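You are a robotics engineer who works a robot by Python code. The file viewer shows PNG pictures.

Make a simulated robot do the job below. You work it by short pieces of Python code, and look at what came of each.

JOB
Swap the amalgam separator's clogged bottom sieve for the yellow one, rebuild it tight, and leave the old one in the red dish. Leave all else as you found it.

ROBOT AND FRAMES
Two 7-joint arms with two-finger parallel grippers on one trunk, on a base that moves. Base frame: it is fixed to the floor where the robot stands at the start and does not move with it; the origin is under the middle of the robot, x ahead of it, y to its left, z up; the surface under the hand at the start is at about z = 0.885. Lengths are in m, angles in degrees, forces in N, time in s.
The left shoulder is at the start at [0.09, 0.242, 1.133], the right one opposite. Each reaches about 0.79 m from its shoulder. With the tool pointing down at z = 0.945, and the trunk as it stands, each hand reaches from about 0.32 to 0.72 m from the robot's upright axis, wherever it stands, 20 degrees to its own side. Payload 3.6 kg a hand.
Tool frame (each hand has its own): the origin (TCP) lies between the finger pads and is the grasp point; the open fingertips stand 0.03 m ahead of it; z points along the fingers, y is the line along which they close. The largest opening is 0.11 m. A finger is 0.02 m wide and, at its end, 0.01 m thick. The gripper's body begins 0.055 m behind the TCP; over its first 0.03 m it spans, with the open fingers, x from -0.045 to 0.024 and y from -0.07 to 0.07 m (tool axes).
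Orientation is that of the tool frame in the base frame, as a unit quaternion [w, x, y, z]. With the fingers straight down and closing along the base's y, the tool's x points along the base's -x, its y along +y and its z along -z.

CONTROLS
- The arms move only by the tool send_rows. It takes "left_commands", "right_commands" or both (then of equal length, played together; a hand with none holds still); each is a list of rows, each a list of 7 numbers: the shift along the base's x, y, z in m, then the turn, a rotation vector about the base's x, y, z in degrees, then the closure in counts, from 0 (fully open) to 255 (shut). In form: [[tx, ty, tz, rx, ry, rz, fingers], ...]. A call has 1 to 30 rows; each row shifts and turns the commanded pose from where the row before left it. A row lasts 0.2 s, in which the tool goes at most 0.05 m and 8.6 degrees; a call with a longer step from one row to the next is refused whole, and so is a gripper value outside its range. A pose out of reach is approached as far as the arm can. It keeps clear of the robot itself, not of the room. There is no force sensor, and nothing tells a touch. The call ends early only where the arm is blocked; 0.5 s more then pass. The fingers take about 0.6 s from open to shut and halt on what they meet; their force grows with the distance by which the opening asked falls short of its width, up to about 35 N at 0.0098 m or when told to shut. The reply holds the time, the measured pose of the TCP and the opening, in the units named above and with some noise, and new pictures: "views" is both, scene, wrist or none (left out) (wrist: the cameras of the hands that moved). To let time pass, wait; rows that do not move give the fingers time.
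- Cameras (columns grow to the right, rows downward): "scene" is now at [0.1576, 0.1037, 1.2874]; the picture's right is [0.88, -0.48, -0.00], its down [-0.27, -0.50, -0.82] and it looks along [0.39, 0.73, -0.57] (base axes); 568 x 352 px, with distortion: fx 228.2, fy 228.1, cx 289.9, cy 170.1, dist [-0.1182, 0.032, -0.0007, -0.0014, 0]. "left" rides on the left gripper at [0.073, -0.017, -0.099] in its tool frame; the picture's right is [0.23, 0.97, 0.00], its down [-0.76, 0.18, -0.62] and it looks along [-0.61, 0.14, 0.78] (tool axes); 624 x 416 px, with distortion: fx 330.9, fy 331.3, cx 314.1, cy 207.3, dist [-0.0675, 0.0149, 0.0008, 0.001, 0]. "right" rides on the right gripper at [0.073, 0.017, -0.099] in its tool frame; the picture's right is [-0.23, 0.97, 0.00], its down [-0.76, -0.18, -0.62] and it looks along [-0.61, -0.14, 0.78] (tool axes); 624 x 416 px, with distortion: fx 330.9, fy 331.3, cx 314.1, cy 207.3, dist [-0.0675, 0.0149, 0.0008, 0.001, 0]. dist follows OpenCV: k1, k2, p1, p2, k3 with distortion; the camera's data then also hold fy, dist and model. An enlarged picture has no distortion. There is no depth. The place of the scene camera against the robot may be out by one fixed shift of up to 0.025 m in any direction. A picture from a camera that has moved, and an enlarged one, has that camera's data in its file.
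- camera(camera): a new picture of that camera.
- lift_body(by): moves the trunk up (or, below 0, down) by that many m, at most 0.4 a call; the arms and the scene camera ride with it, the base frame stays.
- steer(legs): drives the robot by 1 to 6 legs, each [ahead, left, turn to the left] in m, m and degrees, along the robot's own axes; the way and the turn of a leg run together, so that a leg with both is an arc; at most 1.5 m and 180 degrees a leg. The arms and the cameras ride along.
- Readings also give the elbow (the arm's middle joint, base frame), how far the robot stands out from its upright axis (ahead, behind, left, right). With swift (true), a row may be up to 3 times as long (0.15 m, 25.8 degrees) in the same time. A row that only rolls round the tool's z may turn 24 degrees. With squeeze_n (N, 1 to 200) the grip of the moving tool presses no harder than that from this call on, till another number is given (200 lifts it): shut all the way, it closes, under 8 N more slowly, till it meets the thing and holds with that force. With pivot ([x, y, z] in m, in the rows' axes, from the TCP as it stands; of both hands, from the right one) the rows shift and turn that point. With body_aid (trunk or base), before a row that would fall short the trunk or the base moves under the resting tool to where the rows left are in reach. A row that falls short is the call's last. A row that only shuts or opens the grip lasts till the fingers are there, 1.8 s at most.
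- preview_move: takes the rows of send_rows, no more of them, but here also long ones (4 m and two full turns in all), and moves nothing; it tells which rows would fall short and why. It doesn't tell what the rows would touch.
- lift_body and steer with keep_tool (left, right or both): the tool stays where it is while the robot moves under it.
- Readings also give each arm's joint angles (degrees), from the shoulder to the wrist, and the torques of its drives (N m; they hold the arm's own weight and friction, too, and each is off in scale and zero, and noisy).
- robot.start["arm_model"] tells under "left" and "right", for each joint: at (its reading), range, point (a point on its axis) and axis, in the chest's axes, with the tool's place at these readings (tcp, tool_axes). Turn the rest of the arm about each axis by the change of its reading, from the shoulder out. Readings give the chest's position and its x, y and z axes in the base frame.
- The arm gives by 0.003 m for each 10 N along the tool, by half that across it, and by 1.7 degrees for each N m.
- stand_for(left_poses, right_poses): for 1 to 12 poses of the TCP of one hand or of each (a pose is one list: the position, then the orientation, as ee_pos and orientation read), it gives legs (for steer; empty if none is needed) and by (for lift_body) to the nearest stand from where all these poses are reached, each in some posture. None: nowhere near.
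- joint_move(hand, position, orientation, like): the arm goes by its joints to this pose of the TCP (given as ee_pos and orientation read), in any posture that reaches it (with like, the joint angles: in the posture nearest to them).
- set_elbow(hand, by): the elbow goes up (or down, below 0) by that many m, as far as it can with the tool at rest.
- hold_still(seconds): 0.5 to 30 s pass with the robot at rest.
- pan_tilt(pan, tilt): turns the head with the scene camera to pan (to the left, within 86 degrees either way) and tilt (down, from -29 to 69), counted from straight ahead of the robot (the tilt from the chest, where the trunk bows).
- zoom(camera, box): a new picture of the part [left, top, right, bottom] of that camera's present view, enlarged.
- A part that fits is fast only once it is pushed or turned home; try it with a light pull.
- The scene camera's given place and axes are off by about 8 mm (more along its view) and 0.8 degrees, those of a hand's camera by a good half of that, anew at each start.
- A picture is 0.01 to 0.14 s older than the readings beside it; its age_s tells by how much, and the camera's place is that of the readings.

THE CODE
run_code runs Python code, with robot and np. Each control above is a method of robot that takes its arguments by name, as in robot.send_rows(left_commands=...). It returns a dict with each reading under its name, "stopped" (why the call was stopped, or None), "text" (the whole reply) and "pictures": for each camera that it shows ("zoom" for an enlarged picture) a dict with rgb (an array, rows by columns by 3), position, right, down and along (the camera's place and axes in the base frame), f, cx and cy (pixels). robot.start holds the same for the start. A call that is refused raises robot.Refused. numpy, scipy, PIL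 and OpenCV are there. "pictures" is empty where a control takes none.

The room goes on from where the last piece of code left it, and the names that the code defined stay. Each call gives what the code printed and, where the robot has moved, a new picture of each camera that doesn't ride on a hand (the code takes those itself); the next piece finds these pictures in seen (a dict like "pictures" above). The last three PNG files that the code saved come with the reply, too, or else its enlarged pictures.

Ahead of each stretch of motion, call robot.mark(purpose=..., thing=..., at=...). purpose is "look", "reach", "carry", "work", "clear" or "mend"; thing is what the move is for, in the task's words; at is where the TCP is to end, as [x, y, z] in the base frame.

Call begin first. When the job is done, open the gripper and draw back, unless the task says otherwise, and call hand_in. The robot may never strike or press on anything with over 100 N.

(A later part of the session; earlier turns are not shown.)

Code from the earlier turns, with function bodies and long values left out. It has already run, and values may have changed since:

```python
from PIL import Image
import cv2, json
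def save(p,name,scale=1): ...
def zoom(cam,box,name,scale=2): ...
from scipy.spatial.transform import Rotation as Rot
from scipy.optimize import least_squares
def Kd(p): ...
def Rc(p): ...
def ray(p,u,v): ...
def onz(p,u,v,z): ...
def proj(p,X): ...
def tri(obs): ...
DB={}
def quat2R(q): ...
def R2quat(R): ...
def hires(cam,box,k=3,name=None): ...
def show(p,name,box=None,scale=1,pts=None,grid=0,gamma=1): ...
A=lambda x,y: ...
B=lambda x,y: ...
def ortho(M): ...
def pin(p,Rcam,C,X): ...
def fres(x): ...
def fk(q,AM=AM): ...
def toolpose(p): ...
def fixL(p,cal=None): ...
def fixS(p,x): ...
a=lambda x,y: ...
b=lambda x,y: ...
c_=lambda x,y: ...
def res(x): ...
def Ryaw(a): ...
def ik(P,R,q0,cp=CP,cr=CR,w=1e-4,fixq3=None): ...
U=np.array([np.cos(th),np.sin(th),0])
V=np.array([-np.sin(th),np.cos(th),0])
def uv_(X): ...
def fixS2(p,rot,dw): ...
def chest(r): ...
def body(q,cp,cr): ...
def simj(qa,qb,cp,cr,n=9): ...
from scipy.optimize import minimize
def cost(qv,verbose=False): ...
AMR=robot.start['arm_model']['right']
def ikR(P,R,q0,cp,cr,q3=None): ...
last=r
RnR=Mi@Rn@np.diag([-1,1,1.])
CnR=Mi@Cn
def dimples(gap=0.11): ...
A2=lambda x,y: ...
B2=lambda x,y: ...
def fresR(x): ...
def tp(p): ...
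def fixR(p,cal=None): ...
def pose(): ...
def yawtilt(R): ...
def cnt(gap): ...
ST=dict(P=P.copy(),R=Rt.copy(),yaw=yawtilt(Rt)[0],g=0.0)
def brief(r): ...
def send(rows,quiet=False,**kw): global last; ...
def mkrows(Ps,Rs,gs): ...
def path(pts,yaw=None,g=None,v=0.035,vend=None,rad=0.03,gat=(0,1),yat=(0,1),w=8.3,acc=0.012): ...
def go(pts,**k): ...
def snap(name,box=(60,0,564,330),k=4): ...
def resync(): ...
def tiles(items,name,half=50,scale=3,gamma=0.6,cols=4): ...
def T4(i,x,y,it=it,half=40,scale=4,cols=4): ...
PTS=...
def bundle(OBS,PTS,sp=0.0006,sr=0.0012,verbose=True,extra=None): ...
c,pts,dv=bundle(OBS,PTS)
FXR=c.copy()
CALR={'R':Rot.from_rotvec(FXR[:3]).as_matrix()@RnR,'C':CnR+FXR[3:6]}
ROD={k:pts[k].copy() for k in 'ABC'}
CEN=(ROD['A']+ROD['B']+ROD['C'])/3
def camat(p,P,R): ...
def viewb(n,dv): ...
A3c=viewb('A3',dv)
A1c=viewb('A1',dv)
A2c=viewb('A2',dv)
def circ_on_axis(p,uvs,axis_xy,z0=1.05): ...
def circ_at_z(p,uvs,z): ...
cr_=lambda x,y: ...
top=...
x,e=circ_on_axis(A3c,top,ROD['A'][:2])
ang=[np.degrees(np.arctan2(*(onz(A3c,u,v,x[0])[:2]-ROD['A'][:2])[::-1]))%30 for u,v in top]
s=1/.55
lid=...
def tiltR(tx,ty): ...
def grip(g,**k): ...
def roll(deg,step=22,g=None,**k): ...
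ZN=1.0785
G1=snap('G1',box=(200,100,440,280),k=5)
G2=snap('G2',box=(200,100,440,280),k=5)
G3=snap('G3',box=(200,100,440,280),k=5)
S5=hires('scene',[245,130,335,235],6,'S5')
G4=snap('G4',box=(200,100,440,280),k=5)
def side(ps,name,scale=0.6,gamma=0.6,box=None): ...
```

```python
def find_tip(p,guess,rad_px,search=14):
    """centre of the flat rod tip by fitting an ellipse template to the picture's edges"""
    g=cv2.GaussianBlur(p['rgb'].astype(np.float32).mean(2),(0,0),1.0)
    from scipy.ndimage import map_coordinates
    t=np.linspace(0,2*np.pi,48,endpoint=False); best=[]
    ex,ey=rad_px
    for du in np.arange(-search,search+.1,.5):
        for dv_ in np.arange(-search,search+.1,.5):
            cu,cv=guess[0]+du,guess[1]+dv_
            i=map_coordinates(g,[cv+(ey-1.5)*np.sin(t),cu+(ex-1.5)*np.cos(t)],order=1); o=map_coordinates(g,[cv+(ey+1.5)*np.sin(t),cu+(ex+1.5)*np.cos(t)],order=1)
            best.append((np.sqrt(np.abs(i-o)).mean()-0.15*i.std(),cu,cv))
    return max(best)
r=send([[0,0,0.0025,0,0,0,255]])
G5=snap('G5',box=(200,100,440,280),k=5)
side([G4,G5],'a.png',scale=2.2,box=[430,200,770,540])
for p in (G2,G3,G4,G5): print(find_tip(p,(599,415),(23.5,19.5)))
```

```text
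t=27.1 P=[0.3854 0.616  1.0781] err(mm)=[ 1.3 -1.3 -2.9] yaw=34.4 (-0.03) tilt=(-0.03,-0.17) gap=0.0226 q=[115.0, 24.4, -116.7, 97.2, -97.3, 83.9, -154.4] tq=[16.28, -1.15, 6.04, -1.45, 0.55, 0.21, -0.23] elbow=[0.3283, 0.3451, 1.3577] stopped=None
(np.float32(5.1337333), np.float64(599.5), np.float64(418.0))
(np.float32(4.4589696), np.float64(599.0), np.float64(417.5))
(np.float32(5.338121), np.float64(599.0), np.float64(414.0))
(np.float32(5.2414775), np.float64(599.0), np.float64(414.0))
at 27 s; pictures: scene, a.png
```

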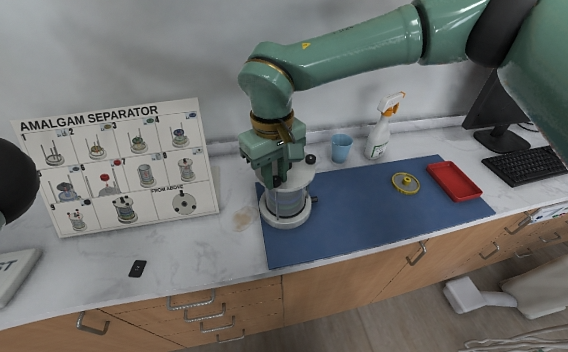

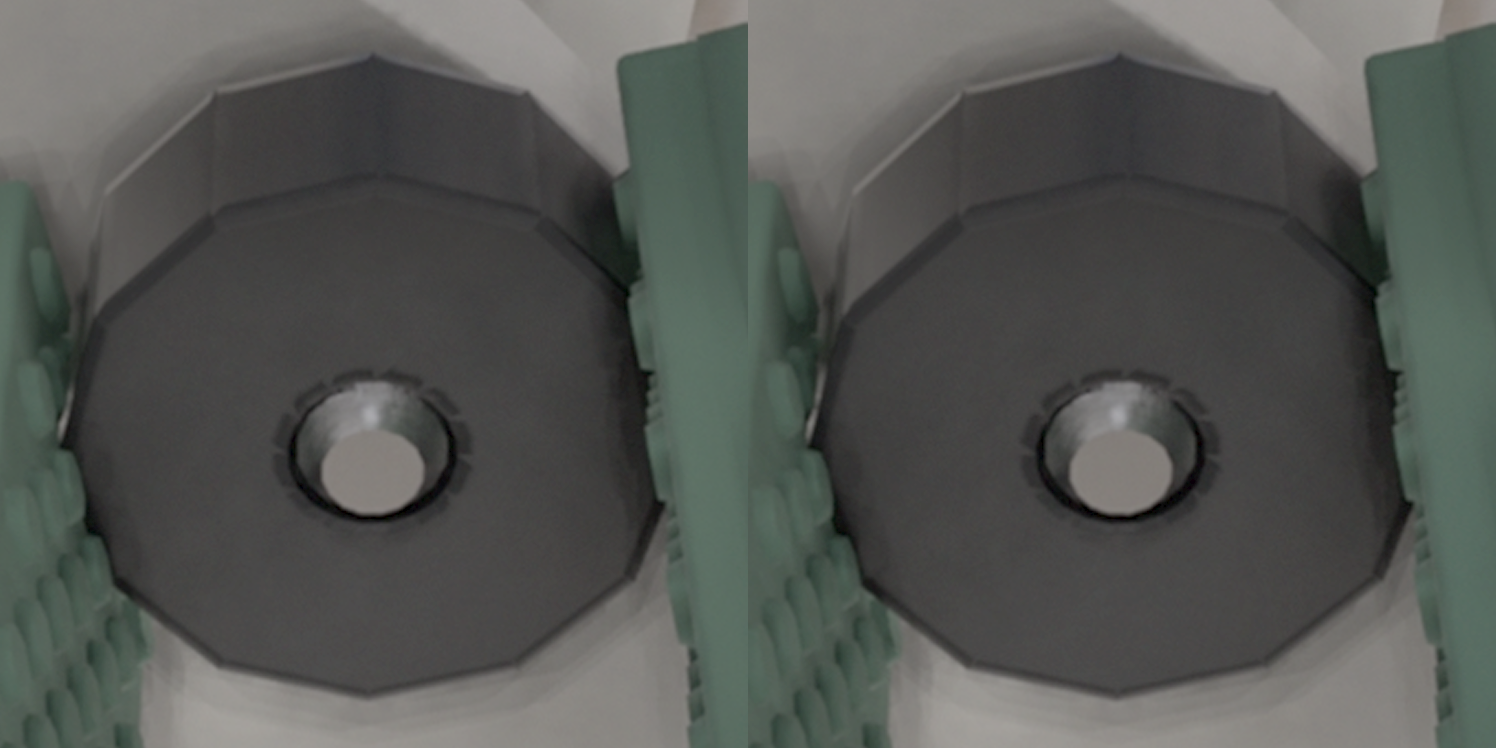

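```python
OPEN_N=cnt(0.034)
def regrip(z,back,**k):
    dz=z-ST['P'][2]
    rows=([[0,0,dz,0,0,0,ST['g']]] if abs(dz)>2e-4 else [])+[[0,0,0,0,0,0,OPEN_N]]
    n=int(np.ceil(abs(back)/23.8)); rows+=[[0,0,0,0,0,back/n,OPEN_N]]*n
    send(rows,quiet=True); return grip(255,**k)
def stroke(deg,dz=0,step=23.8,**k):
    n=int(np.ceil(abs(deg)/step))
    return send(([[0,0,dz,0,0,0,ST['g']]] if dz else [])+[[0,0,0,0,0,deg/n,ST['g']]]*n,**k)
turnA=310
regrip(ZN+turnA/360*0.001,-330)
G6=snap('G6',box=(200,100,440,280),k=5)
stroke(330,dz=0.0025); turnA+=330
G7=snap('G7',box=(200,100,440,280),k=5)
side([G6,G7],'a.png',scale=2.2,box=[430,200,770,540])
for p in (G6,G7): print(find_tip(p,(599,410),(23.5,19.5)))
```

```text
t=31.4 P=[0.3838 0.6155 1.0777] err(mm)=[-0.3 -1.8 -1.7] yaw=-295.8 (-0.17) tilt=(0.00,-0.04) gap=0.0232 q=[101.0, 28.4, -98.2, 97.4, -116.8, 101.5, 171.3] tq=[16.4, -1.7, 6.19, -0.36, 0.24, -0.1, -0.23] elbow=[0.3384, 0.3317, 1.2954] stopped=None
t=34.9 P=[0.3832 0.6178 1.0781] err(mm)=[-0.9  0.5 -3.8] yaw=34.6 (+0.25) tilt=(-0.24,-0.07) gap=0.0231 q=[114.9, 24.3, -116.7, 97.1, -97.2, 83.9, -154.8] tq=[18.65, -1.32, 6.77, -2.38, 0.02, -0.23, -0.21] elbow=[0.3294, 0.3473, 1.358] stopped=None
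(np.float32(5.512207), np.float64(600.5), np.float64(420.5))
(np.float32(6.3884306), np.float64(600.5), np.float64(414.5))
at 35 s; pictures: scene, a.png
```

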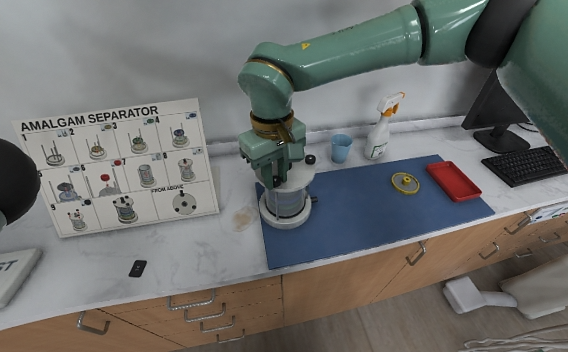

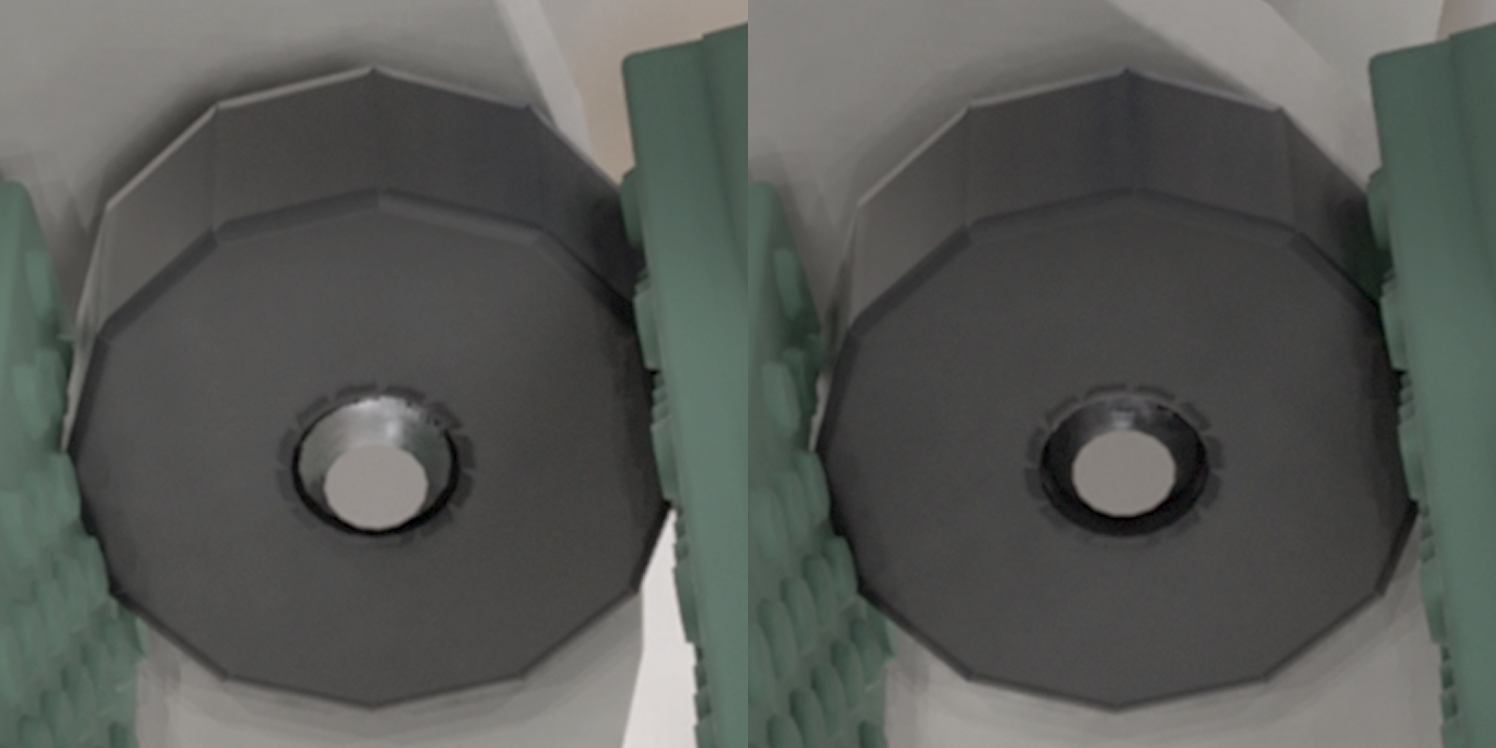

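```python
def nutpic(name=None): return hires('right',[200,100,440,280],5,name)
hist=[]
for k in range(2):
    regrip(ZN+turnA/360*0.001,-330,quiet=True)
    Ga=nutpic(); stroke(333 if k==0 else 330,dz=0.003); turnA+=333 if k==0 else 330
    Gb=nutpic(); ta=find_tip(Ga,(599,410),(23.5,19.5)); tb=find_tip(Gb,(599,402),(23.5,19.5)); print(turnA,ta,tb); hist+=[Ga,Gb]
    if tb[0]<3.5 or ta[2]-tb[2]>9: break
side(hist,'a.png',scale=1.3,box=[430,200,770,540])
```

```text
t=42.8 P=[0.385  0.6163 1.0803] err(mm)=[ 0.8 -1.  -3. ] yaw=37.8 (+0.44) tilt=(-0.06,-0.06) gap=0.0237 q=[115.2, 24.4, -116.8, 97.3, -97.0, 83.7, -157.9] tq=[18.15, -1.44, 6.76, -2.26, 0.1, -0.19, -0.24] elbow=[0.3276, 0.3475, 1.3599] stopped=None
973 (np.float32(6.327392), np.float64(601.0), np.float64(409.5)) (np.float32(6.5434303), np.float64(600.5), np.float64(403.5))
t=50.6 P=[0.3839 0.6169 1.0818] err(mm)=[-0.3 -0.3 -2.4] yaw=37.7 (+0.30) tilt=(0.17,-0.15) gap=0.0222 q=[114.9, 24.3, -116.9, 97.2, -97.3, 83.6, -157.5] tq=[18.31, -1.37, 6.44, -2.34, 0.06, -0.18, -0.18] elbow=[0.3258, 0.3491, 1.3615] stopped=None
1303 (np.float32(6.605499), np.float64(599.5), np.float64(401.0)) (np.float32(5.6923566), np.float64(599.5), np.float64(396.5))
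at 51 s; pictures: scene, a.png
```

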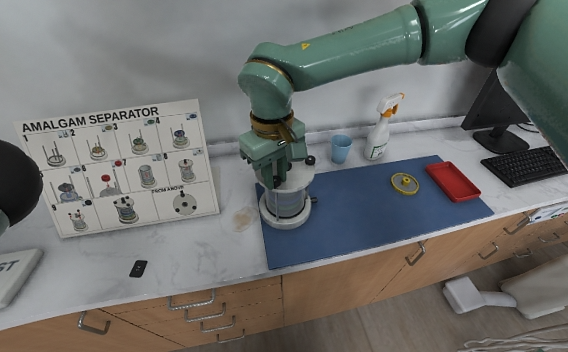

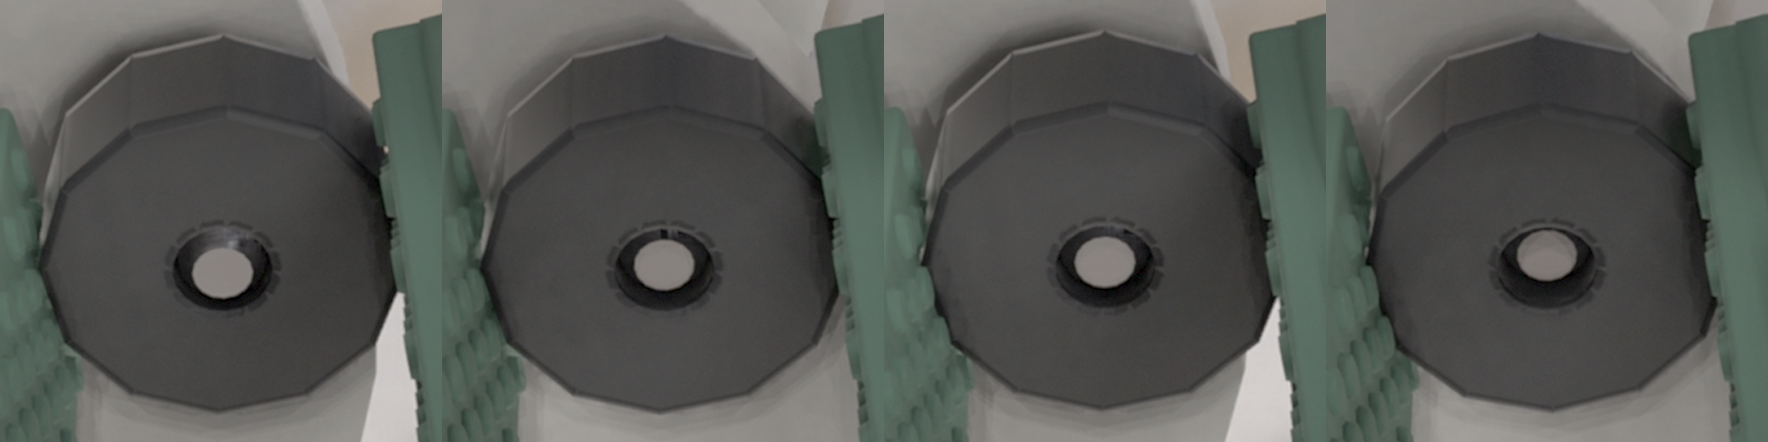

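```python
def zerr(): return ((pose()[0][2]+last['right_ee_pos'][2])/2-ST['P'][2])*1000
hist=[]
for k in range(2):
    regrip(ZN+turnA/360*0.001,-330,quiet=True); e0=zerr()
    Ga=nutpic(); stroke(330,dz=0.0035); turnA+=330
    Gb=nutpic(); ta=find_tip(Ga,(599,396),(23.5,19.5)); tb=find_tip(Gb,(599,390),(23.5,19.5)); tq=last['right_joint torques']; print(turnA,ta,tb,e0,zerr()); hist+=[Ga,Gb]
    if tq[0]<17.0 or zerr()>-1.3 or ta[2]-tb[2]>9: break
side(hist,'a.png',scale=1.3,box=[430,200,770,540])
```

```text
t=58.4 P=[0.3845 0.6173 1.0848] err(mm)=[ 0.4  0.  -0.9] yaw=37.8 (+0.35) tilt=(-0.17,0.31) gap=0.0235 q=[116.1, 24.8, -116.1, 97.5, -96.6, 84.7, -158.4] tq=[15.35, -1.25, 5.45, -2.19, 0.09, 0.04, -0.19] elbow=[0.3317, 0.3454, 1.3588] stopped=None
1633 (np.float32(5.926414), np.float64(599.0), np.float64(396.5)) (np.float32(1.2058318), np.float64(590.0), np.float64(376.0)) -0.4267361831020722 -0.18669292203821186
at 58 s; pictures: scene, a.png
```

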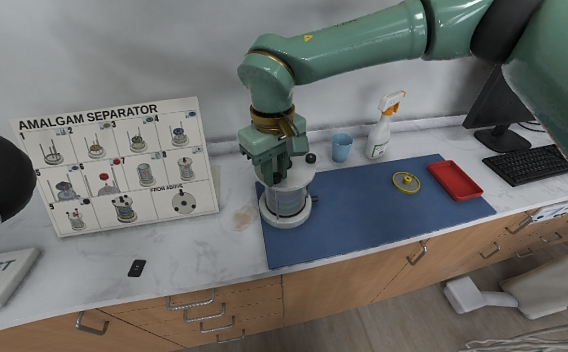

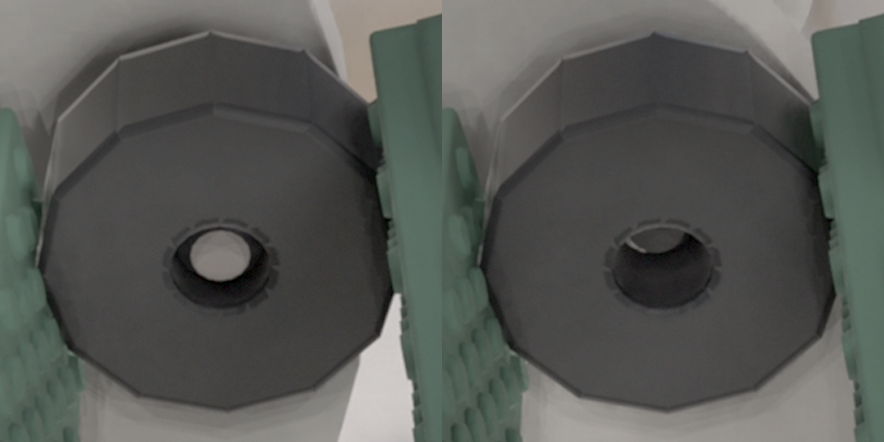

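```python
def W(u,v,z): return u*U+v*V+np.array([0,0,z])
R2c=viewb('R2',dv)
print(tri([(A1c,1140+1,345+5),(A3c,1867-5,36-1),(R2c,586/.55,174/.55),(A2c,828/.55,347/.55)]))
ZM=0.888
spots={'A':W(0.40,0.46,ZM),'B':W(0.40,0.41,ZM),'C':W(0.40,0.36,ZM)}
def prev(rows,**k): 
    for i in range(0,min(len(rows),30),30): print(len(rows),robot.preview_move(right_commands=[[float(x) for x in w] for w in rows[:30]],**k)['text'])
cp,cr=chest(last)
def qat(P,yaw,q3=-100):
    def f(q):
        p,Rr,_=fk(q,AMR); return np.r_[(cp+cr@p-P)*10,Rot.from_matrix(cr@Rr@Ryaw(yaw).T).as_rotvec(),(q[2]-q3)*0.01]
    return np.round(least_squares(f,[97,29,-90,98,-124,111,-125-yaw]).x)
for k in 'ABC': print(k,qat(spots[k]+[0,0,0.033],30),qat(ROD[k]+[0,0,0.02],30))
S6=hires('scene',[245,130,500,280],4,'S6'); show(S6,'a.png',scale=1.3,grid=100,gamma=0.7)
```

```text
(array([0.2707, 0.6394, 0.8917]), [0.0005862322534597925, 0.00036725086120024454, 0.0012336415297005711, 0.001379191536006891])
A [  78.   45. -100.  116. -138.   91. -143.] [ 103.   28. -100.   98. -114.  100. -154.]
B [  78.   54. -100.  119. -137.   89. -149.] [ 103.   39. -100.   93. -116.  102. -170.]
C [  77.   63. -100.  120. -136.   86. -155.] [ 101.   19. -100.   67. -113.  102. -176.]
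at 58 s; pictures: a.png
```

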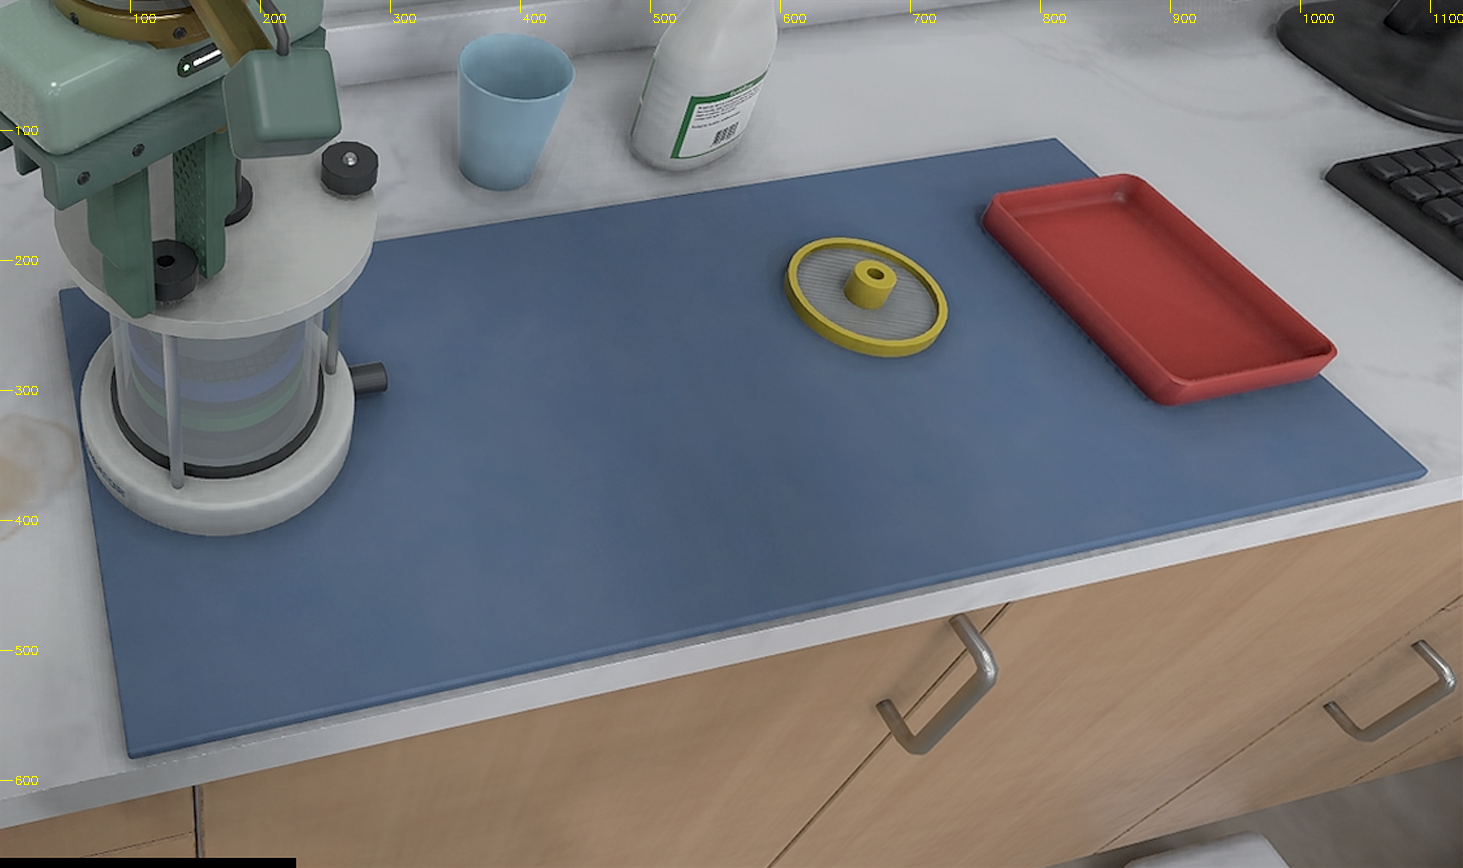

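```python
ZM=0.8895
spots={'A':W(0.40,0.46,ZM),'B':W(0.40,0.405,ZM),'C':W(0.40,0.35,ZM)}
def up(p,dz): return np.array(p,float)+[0,0,dz]
def atz(p,z): return np.array([p[0],p[1],z])
tgt=up(spots['A'],0.0325)
robot.mark(purpose='carry',thing='first lid nut to the mat',at=list(tgt))
rows=path([atz(ROD['A'],1.118),atz(spots['A'],1.10),up(tgt,0.006)],yaw=30,yat=(0.25,0.7),rad=0.018,v=0.04); prev(rows)
send(rows); M1=nutpic()
go([tgt],v=0.003,acc=0.003); M2=nutpic()
side([M1,M2],'a.png',scale=0.7)
```

```text
12 every row is in reach
t=61.1 P=[0.3205 0.5177 0.9274] err(mm)=[ 0.1 -0.9 -0.6] yaw=30.2 (+0.17) tilt=(0.01,0.11) gap=0.0235 q=[101.3, 37.9, -127.7, 117.0, -120.4, 67.8, -129.3] tq=[13.36, -1.38, 4.5, 0.72, 0.07, -0.05, -0.18] elbow=[0.329, 0.2778, 1.277] stopped=None
t=61.9 P=[0.3198 0.5177 0.9263] err(mm)=[-0.6 -0.9  4.3] yaw=30.2 (+0.19) tilt=(0.12,0.16) gap=0.0235 q=[101.1, 37.8, -127.7, 116.8, -120.6, 67.6, -129.2] tq=[9.22, -0.95, 1.92, -0.11, -0.14, -0.12, -0.2] elbow=[0.3319, 0.2763, 1.2751] stopped=None
at 62 s; pictures: scene, a.png
```

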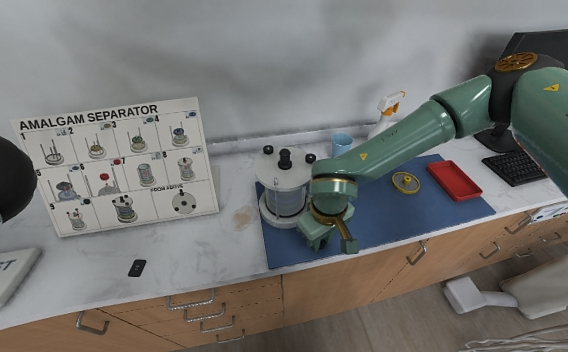

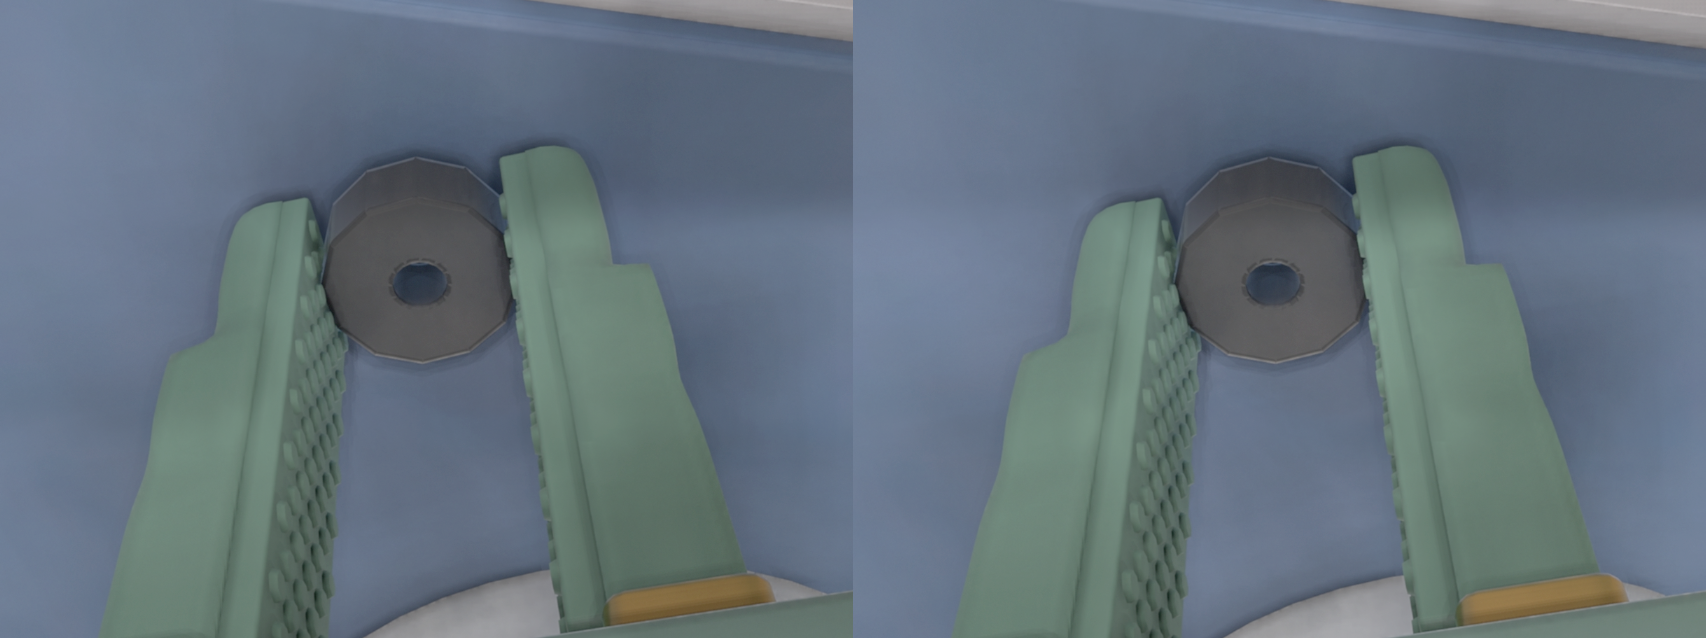

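```python
from scipy.ndimage import map_coordinates
ZM=0.893
def gradmag(p,sig=1.2):
    if '_g' not in p:
        im=cv2.GaussianBlur(np.log(p['rgb'].astype(np.float32)+12),(0,0),sig)
        p['_g']=(np.dstack([cv2.Sobel(im[...,k],cv2.CV_32F,1,0)/8 for k in range(3)]),np.dstack([cv2.Sobel(im[...,k],cv2.CV_32F,0,1)/8 for k in range(3)]))
    return p['_g']
def pj(p,X): return pin(p,Rc(p),np.array(p['position']),X)
def edge_score(p,X,closed=True,cap=0.08):
    uv=pj(p,X); t=np.roll(uv,-1,0)-np.roll(uv,1,0); t/=np.linalg.norm(t,axis=1)[:,None]+1e-9; gx,gy=gradmag(p)
    s=np.zeros(len(uv))
    for k in range(3): s+=(map_coordinates(gx[...,k],[uv[:,1],uv[:,0]],order=1)*t[:,1]-map_coordinates(gy[...,k],[uv[:,1],uv[:,0]],order=1)*t[:,0])**2
    return np.mean(np.sqrt(np.minimum(np.sqrt(s/3),cap)))
def poly(cx,cy,z,r,ph,n=12,m=8):
    a=np.radians(ph+np.arange(n+1)*360/n); Vx=np.c_[cx+r*np.cos(a),cy+r*np.sin(a),np.full(n+1,z)]
    t=(np.arange(m)+.5)/m; return np.concatenate([Vx[i]*(1-t[:,None])+Vx[i+1]*t[:,None] for i in range(n)])
def fit_nut(p,c,z,r=0.0124,search=0.001):
    best=[]
    for ph in range(0,30,3):
        s=minimize(lambda x:-edge_score(p,poly(c[0]+x[0]/1000,c[1]+x[1]/1000,z,r,x[2])),[0,0,ph],method='Nelder-Mead',options=dict(initial_simplex=np.array([[0,0,ph],[search*500,0,ph],[0,search*500,ph],[0,0,ph+2]]),xatol=0.02,fatol=1e-5,maxfev=150))
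        best.append((s.fun,s.x))
    f,x=min(best,key=lambda b:b[0]); return np.array([c[0]+x[0]/1000,c[1]+x[1]/1000,z]),x[2]%30,-f
for k,p in (('A',A3c),('B',A3c),('B',A1c),('C',A1c)): print(k,fit_nut(p,ROD[k],1.059))
```

```text
A (array([0.3839, 0.6172, 1.059 ]), np.float64(9.651308821539693), np.float64(0.27299213149680907))
B (array([0.4482, 0.539 , 1.059 ]), np.float64(9.342403692713345), np.float64(0.25830383159752085))
B (array([0.4484, 0.5385, 1.059 ]), np.float64(9.823286548770664), np.float64(0.26877275141651086))
C (array([0.4838, 0.634 , 1.059 ]), np.float64(8.587096075490356), np.float64(0.271517409496184))
at 62 s; pictures: none, as the robot has not moved
```

```python
robot.mark(purpose='clear',thing='first lid nut',at=list(up(spots['A'],0.08)))
PARK={'A':dict(P=atz(ST['P'],0.9265),yaw=ST['yaw'])}
send([[0,0,0.0038,0,0,0,255],[0,0,0,0,0,0,cnt(0.038)]],quiet=True)
M3=nutpic('MA')
robot.mark(purpose='reach',thing='second lid nut',at=[*ROD['B'][:2],ZN])
def wind_path(pts_up,pts,yaw,g,v=0.04,w=22):
    """first part without turning, the rest with a fast roll, as one flowing list of rows"""
    rows=path(pts_up+pts,v=v,g=g,rad=0.04)
    Ps=ST['P']+np.cumsum(np.array(rows)[:,:3],0); k=int(np.argmax(Ps[:,2]>=pts_up[-1][2]-1e-6))+1
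    n=max(len(Ps)-k,int(np.ceil(abs(yaw-ST['yaw'])/w))+1); src=Ps[k-1:]
    Q=np.array([np.interp(np.arange(1,n+1)/n,np.linspace(0,1,len(src)),src[:,j]) for j in range(3)]).T
    wt=np.ones(n); wt[0]=wt[-1]=0.5; f=np.cumsum(wt)/wt.sum()
    Ps=np.vstack([Ps[:k],Q]); ys=np.r_[np.full(k,ST['yaw']),ST['yaw']+(yaw-ST['yaw'])*f]
    gs=np.r_[np.full(k,ST['g']),np.linspace(ST['g'],g,n)]
    return mkrows(Ps,[Ryaw(y) for y in ys],gs)
rows=wind_path([atz(spots['A'],1.01)],[atz(spots['A'],1.125),atz(ROD['B'],1.115),atz(ROD['B'],1.097)],-305.6,cnt(0.037)); prev(rows)
print(np.round(np.array(rows),3)[:,[0,1,2,5]].T)
```

```text
21 every row is in reach
[[  0.      0.      0.      0.      0.      0.      0.004   0.004   0.014   0.017   0.016   0.016   0.014   0.012   0.011   0.009   0.007   0.002
    0.002   0.      0.   ]
 [  0.      0.      0.      0.      0.      0.      0.001   0.001   0.002   0.003   0.003   0.002   0.002   0.002   0.002   0.001   0.001   0.
    0.      0.      0.   ]
 [  0.012   0.024   0.036   0.04    0.019   0.019   0.018   0.018   0.007   0.004   0.001  -0.001  -0.001  -0.001  -0.001  -0.001  -0.002  -0.005
   -0.005  -0.003  -0.003]
 [ -0.      0.      0.      0.    -10.487 -20.975 -20.975 -20.975 -20.975 -20.975 -20.975 -20.975 -20.975 -20.975 -20.975 -20.975 -20.975 -20.975
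  -20.975 -20.975 -10.487]]
at 63 s; pictures: scene, 438_zoom.png, 439_zoom.png, 440_zoom.png
```

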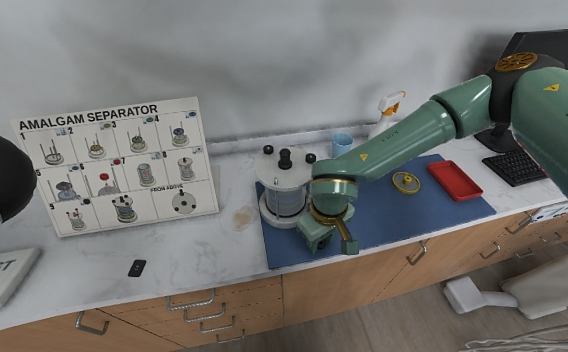

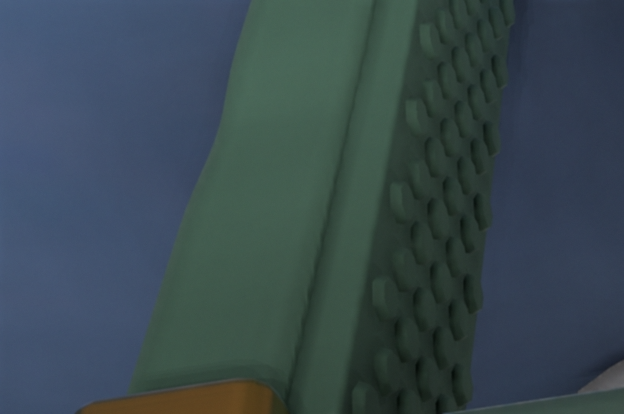

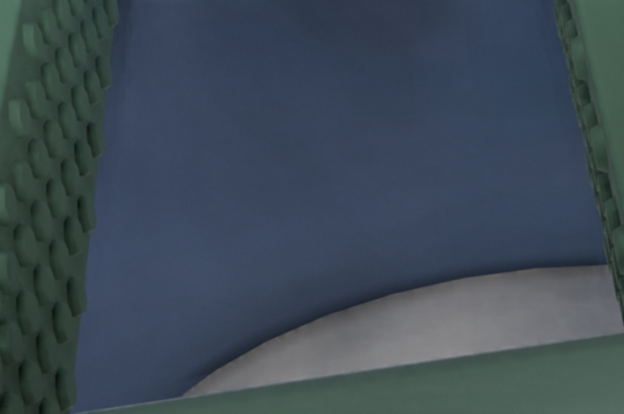

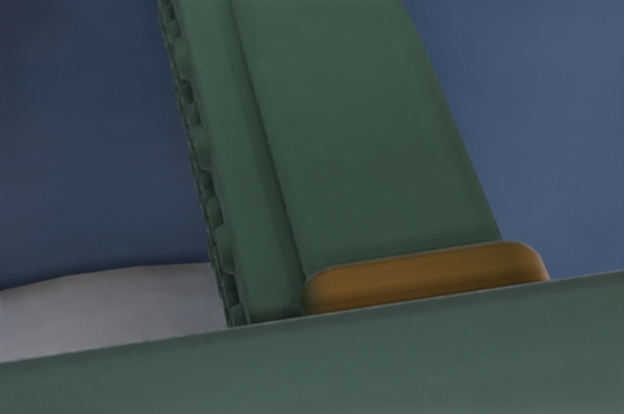

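```python
def cabclear(q):
    _,_,pts_=fk(q,AMR); e=cp+cr@pts_[3]; w=cp+cr@pts_[5]; best=9
    for t in np.linspace(0,1,30):
        X=e+(w-e)*t; du=max(0,0.515-X@U); dz=max(0,1.417-X[2]); best=min(best,np.hypot(du,dz)-(0.062-0.015*t))
    return round(best,3),uv_(e)
for nm,P_ in (('B',atz(ROD['B'],1.125)),('C',atz(ROD['C'],1.125)),('cen',atz(CEN,1.165))):
    print(nm,[(q3,cabclear(qat(P_,0,q3))) for q3 in(-100,-115,-130)])
r=send(rows,swift=True)
B1=snap('B1',box=(100,0,524,300)); show(B1,'a.png',scale=0.8,gamma=0.7,pts=pj(camat(B1,ST['P'],ST['R']),list(ROD.values())))
```

```text
B [(-100, (np.float64(0.054), array([0.367, 0.218, 1.319]))), (-115, (np.float64(0.046), array([0.361, 0.229, 1.358]))), (-130, (np.float64(0.033), array([0.35 , 0.248, 1.401])))]
C [(-100, (np.float64(0.047), array([0.395, 0.323, 1.318]))), (-115, (np.float64(0.032), array([0.387, 0.336, 1.353]))), (-130, (np.float64(0.02), array([0.377, 0.352, 1.384])))]
cen [(-100, (np.float64(0.011), array([0.378, 0.268, 1.349]))), (-115, (np.float64(0.01), array([0.367, 0.28 , 1.387]))), (-130, (np.float64(0.003), array([0.351, 0.299, 1.426])))]
t=67.2 P=[0.4491 0.5389 1.0954] err(mm)=[ 0.6  0.  -1.6] yaw=-305.4 (+0.19) tilt=(-0.21,0.15) gap=0.0377 q=[103.3, 39.1, -97.4, 92.5, -117.1, 105.9, 163.3] tq=[15.85, -1.02, 5.93, -0.64, 0.17, -0.06, -0.24] elbow=[0.3272, 0.2734, 1.2947] stopped=None
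at 67 s; pictures: scene, a.png
```

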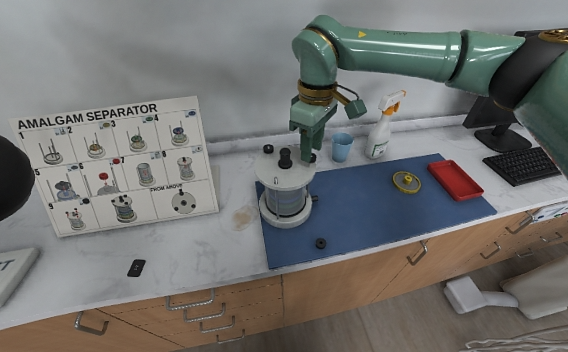

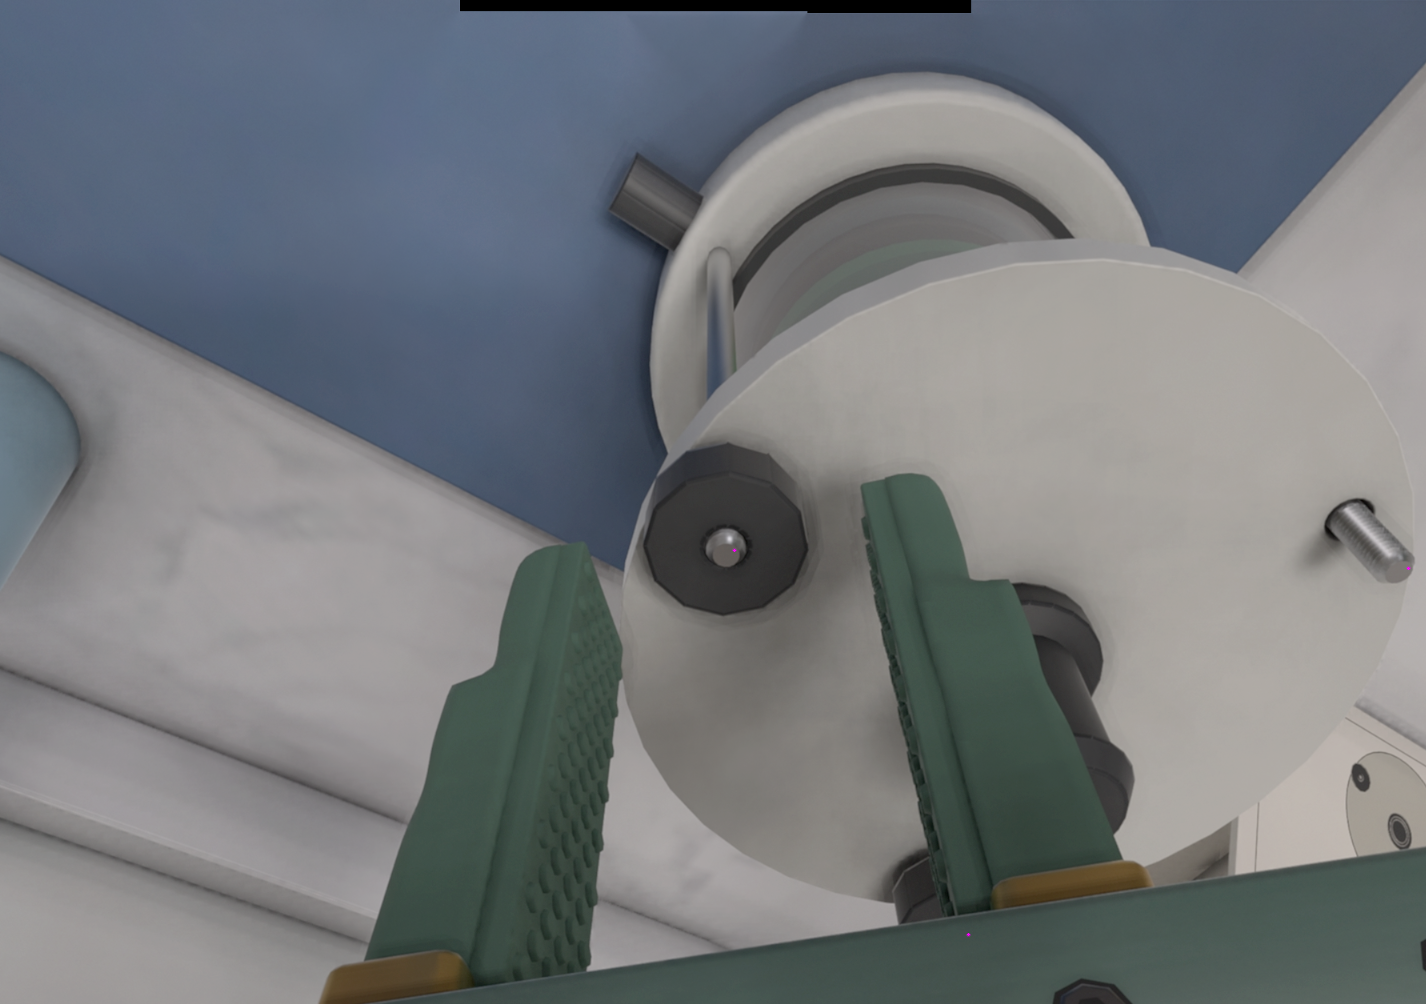

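```python
def circle(c,r,n=48,a0=0,a1=360):
    a=np.radians(np.linspace(a0,a1,n,endpoint=(a1-a0)<360)); return np.c_[c[0]+r*np.cos(a),c[1]+r*np.sin(a),np.full(n,c[2])]
def cur(p):
    "camera for the present picture: commanded place, measured orientation"
    P,R=tp(p); return camat(p,ST['P'].copy(),R)
def locate(p,curves,rng=0.003,usez=True,sz=0.002):
    """shift d (m) of the given world curves that best fits the picture; the tool is really at P-d"""
    gradmag(p)
    def sc(d): return np.mean([edge_score(p,X+d) for X in curves])
    g=np.arange(-rng,rng+1e-9,0.0003); c0=sorted([(-sc(np.array([a,b,0])),a,b) for a in g for b in g])[:3]
    best=None
    for _,a,b in c0:
        x0=np.array([a,b,0])*1000; n=3 if usez else 2
        f=lambda x:-sc(np.r_[x,0][:3]/1000)+(0.002*(x[2]/1000/sz)**2 if usez else 0)
        s=minimize(f,x0[:n],method='Nelder-Mead',options=dict(initial_simplex=x0[:n]+np.vstack([np.zeros(n),np.eye(n)*0.3]),xatol=0.01,fatol=1e-6))
        if best is None or s.fun<best.fun: best=s
    return np.r_[best.x,0][:3]/1000,-best.fun
def nutcurve(k,dz=0,ph=9.4): return poly(ROD[k][0],ROD[k][1],1.059+dz,0.0124,ph)
def tipcurve(k): return circle(ROD[k],0.002,32)
p=cur(B1); d,s=locate(p,[nutcurve('B'),tipcurve('B'),tipcurve('A')]); print('tool true - cmd',-d*1000,s)
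show(p,'a.png',box=[750,500,1800,800],scale=1.5,gamma=0.7,pts=pj(p,np.vstack([nutcurve('B')[::2],tipcurve('B')[::3],tipcurve('A')[::3]])+d))
```

```text
tool true - cmd [-0.9251  0.4791 -0.4052] 0.23580789143707417
at 67 s; pictures: a.png
```

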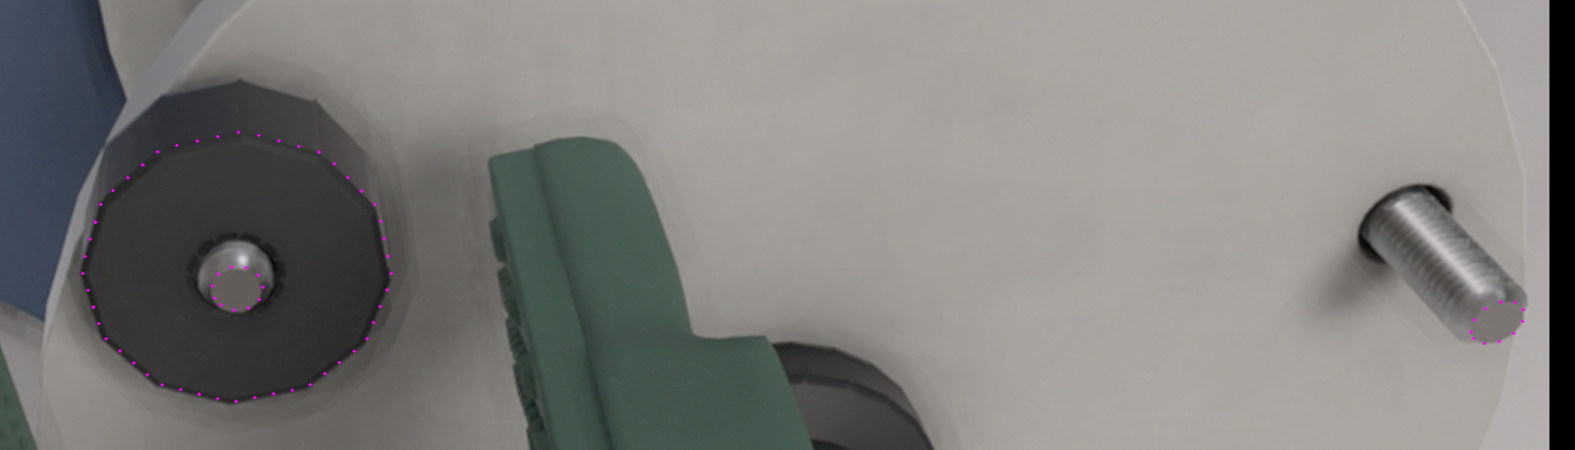

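```python
off=d*0.8
go([atz(ROD['B'],ZN)+off],v=0.012,acc=0.008,quiet=True); grip(255)
robot.mark(purpose='work',thing='unscrew the second lid nut',at=[*ROD['B'][:2],ZN+0.004])
Ga=nutpic(); print(find_tip(Ga,(599,415),(23.5,19.5)))
turn=0
stroke(330); turn+=330
for k in range(3):
    regrip(ZN+turn/360*0.001,-330,quiet=True); stroke(330,quiet=True); turn+=330
brief(last); Gb=nutpic(); print(find_tip(Gb,(599,400),(23.5,19.5)))
regrip(ZN+turn/360*0.001,-210,quiet=True)
hist=[Ga,Gb]
for k,(a,dz) in enumerate([(90,0.003),(60,0),(60,0)]):
    stroke(a,dz=dz); turn+=a; Gc=nutpic(); t=find_tip(Gc,(599,392),(23.5,19.5)); print(turn,t,zerr())
    if t[0]<3.5 or t[2]<386: break
side(hist+[Gc],'a.png',scale=1.3,box=[430,200,770,540])
```

```text
t=68.8 P=[0.4501 0.5383 1.0787] err(mm)=[ 0.9 -0.2 -0.2] yaw=-305.2 (+0.42) tilt=(-0.09,0.17) gap=0.0239 q=[101.2, 39.2, -97.6, 92.5, -117.8, 104.0, 163.9] tq=[15.62, -0.75, 5.81, -0.47, 0.07, -0.02, -0.17] elbow=[0.3302, 0.2751, 1.2857] stopped=None
(np.float32(3.7338645), np.float64(601.5), np.float64(421.0))
t=72.2 P=[0.4495 0.5386 1.0793] err(mm)=[0.2 0.1 0.5] yaw=24.9 (+0.53) tilt=(-0.01,-0.02) gap=0.0239 q=[115.3, 35.2, -118.9, 92.4, -99.0, 87.1, -161.3] tq=[14.24, -2.72, 4.36, -1.76, 0.18, -0.06, -0.26] elbow=[0.3258, 0.2912, 1.3422] stopped=None
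t=95.6 P=[0.4497 0.538  1.0792] err(mm)=[ 0.5 -0.5 -2. ] yaw=24.8 (+0.40) tilt=(-0.04,-0.17) gap=0.0236 q=[114.9, 35.1, -118.9, 92.1, -99.0, 87.1, -161.3] tq=[15.13, -2.59, 5.29, -2.2, 0.01, -0.22, -0.24] elbow=[0.3222, 0.2877, 1.3483] stopped=None
(np.float32(4.3310347), np.float64(600.0), np.float64(405.5))
t=100.5 P=[0.4497 0.5384 1.0822] err(mm)=[ 0.5 -0.1 -2.9] yaw=-95.0 (+0.60) tilt=(-0.09,0.00) gap=0.0228 q=[112.9, 36.5, -114.8, 92.5, -102.5, 90.6, -42.1] tq=[19.24, -1.03, 6.5, -2.57, 0.05, 0.34, -0.25] elbow=[0.3276, 0.2854, 1.3334] stopped=None
1410 (np.float32(3.9067938), np.float64(600.5), np.float64(400.0)) -2.8484857512884876
t=101.5 P=[0.4488 0.5385 1.0852] err(mm)=[-0.4  0.   0.1] yaw=-35.1 (+0.52) tilt=(0.14,0.30) gap=0.0227 q=[114.8, 35.9, -117.1, 92.7, -100.3, 88.7, -101.5] tq=[16.44, -1.71, 5.31, -1.6, 0.14, 0.01, -0.22] elbow=[0.3244, 0.2867, 1.3458] stopped=None
1470 (np.float32(1.1615828), np.float64(601.0), np.float64(380.5)) 0.30043727904849327
at 101 s; pictures: scene, a.png
```

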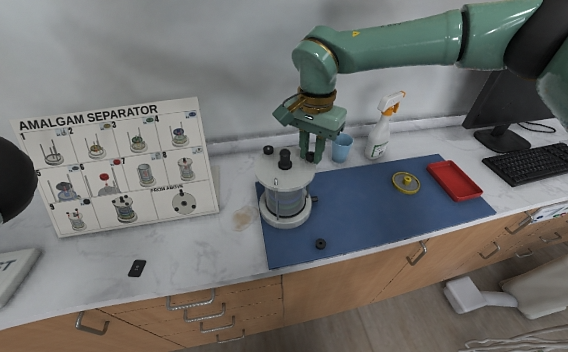

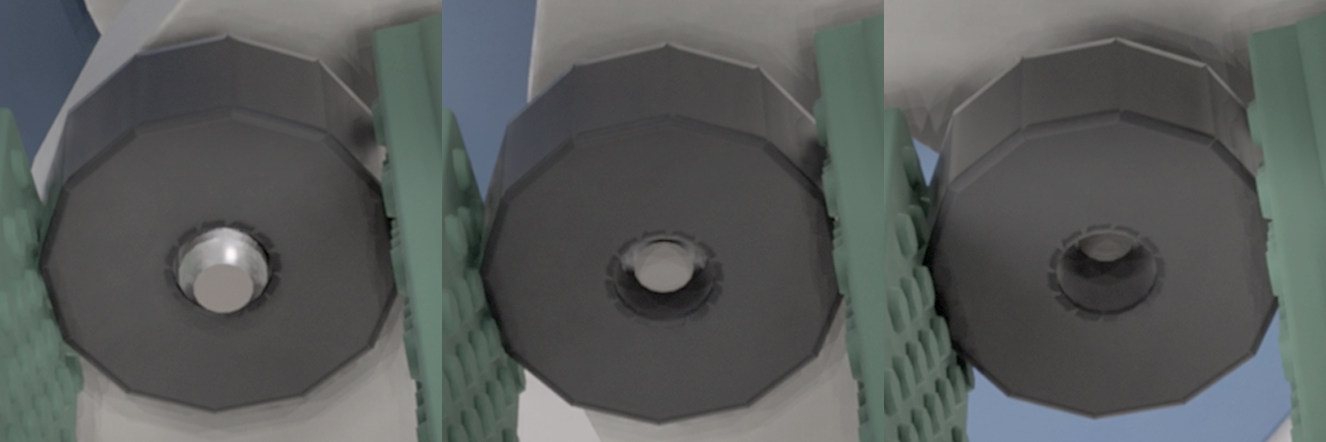

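```python
tgt=atz(spots['B'],0.9255)
robot.mark(purpose='carry',thing='second lid nut to the mat',at=list(tgt))
rows=path([atz(ST['P'],1.118),atz(spots['B'],1.09),up(tgt,0.012),tgt],rad=0.018,v=0.04,vend=0.003); prev(rows)
send(rows)
robot.mark(purpose='clear',thing='second lid nut',at=list(up(tgt,0.08)))
PARK['B']=dict(P=ST['P'].copy(),yaw=ST['yaw'])
grip(cnt(0.038),quiet=True); M3=nutpic('MB'); M3['ST']=dict(ST)
robot.mark(purpose='reach',thing='third lid nut',at=[*ROD['C'][:2],ZN])
rows=wind_path([atz(spots['B'],1.01)],[atz(spots['B'],1.125),W(0.585,0.45,1.123),atz(ROD['C'],1.120),atz(ROD['C'],1.097)],-305.6,cnt(0.037)); prev(rows)
Q=ST['P']+np.cumsum(np.array(rows)[:,:3],0); print(np.c_[Q@U,Q@V,Q[:,2],np.linalg.norm(Q[:,:2]-CEN[:2],axis=1)].T.round(3))
show(M3,'a.png',scale=0.6,gamma=0.7)
```

```text
13 every row is in reach
t=104.3 P=[0.3292 0.4644 0.9258] err(mm)=[-0.1  0.1  0.3] yaw=-35.2 (+0.39) tilt=(0.12,0.15) gap=0.0227 q=[99.6, 49.7, -126.6, 119.8, -124.6, 70.6, -72.4] tq=[10.21, -1.77, 3.61, 0.64, 0.12, -0.19, -0.19] elbow=[0.3084, 0.2178, 1.2658] stopped=None
18 every row is in reach
[[0.4   0.4   0.4   0.4   0.4   0.406 0.429 0.461 0.494 0.527 0.559 0.579 0.582 0.582 0.581 0.58  0.58  0.58 ]
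 [0.405 0.405 0.405 0.405 0.405 0.406 0.412 0.42  0.428 0.436 0.445 0.471 0.498 0.521 0.538 0.546 0.547 0.547]
 [0.937 0.961 0.997 1.036 1.07  1.103 1.12  1.124 1.124 1.124 1.123 1.122 1.122 1.121 1.118 1.111 1.103 1.097]
 [0.172 0.172 0.172 0.172 0.172 0.166 0.146 0.12  0.097 0.082 0.079 0.068 0.056 0.052 0.055 0.058 0.059 0.059]]
at 105 s; pictures: scene, a.png
```

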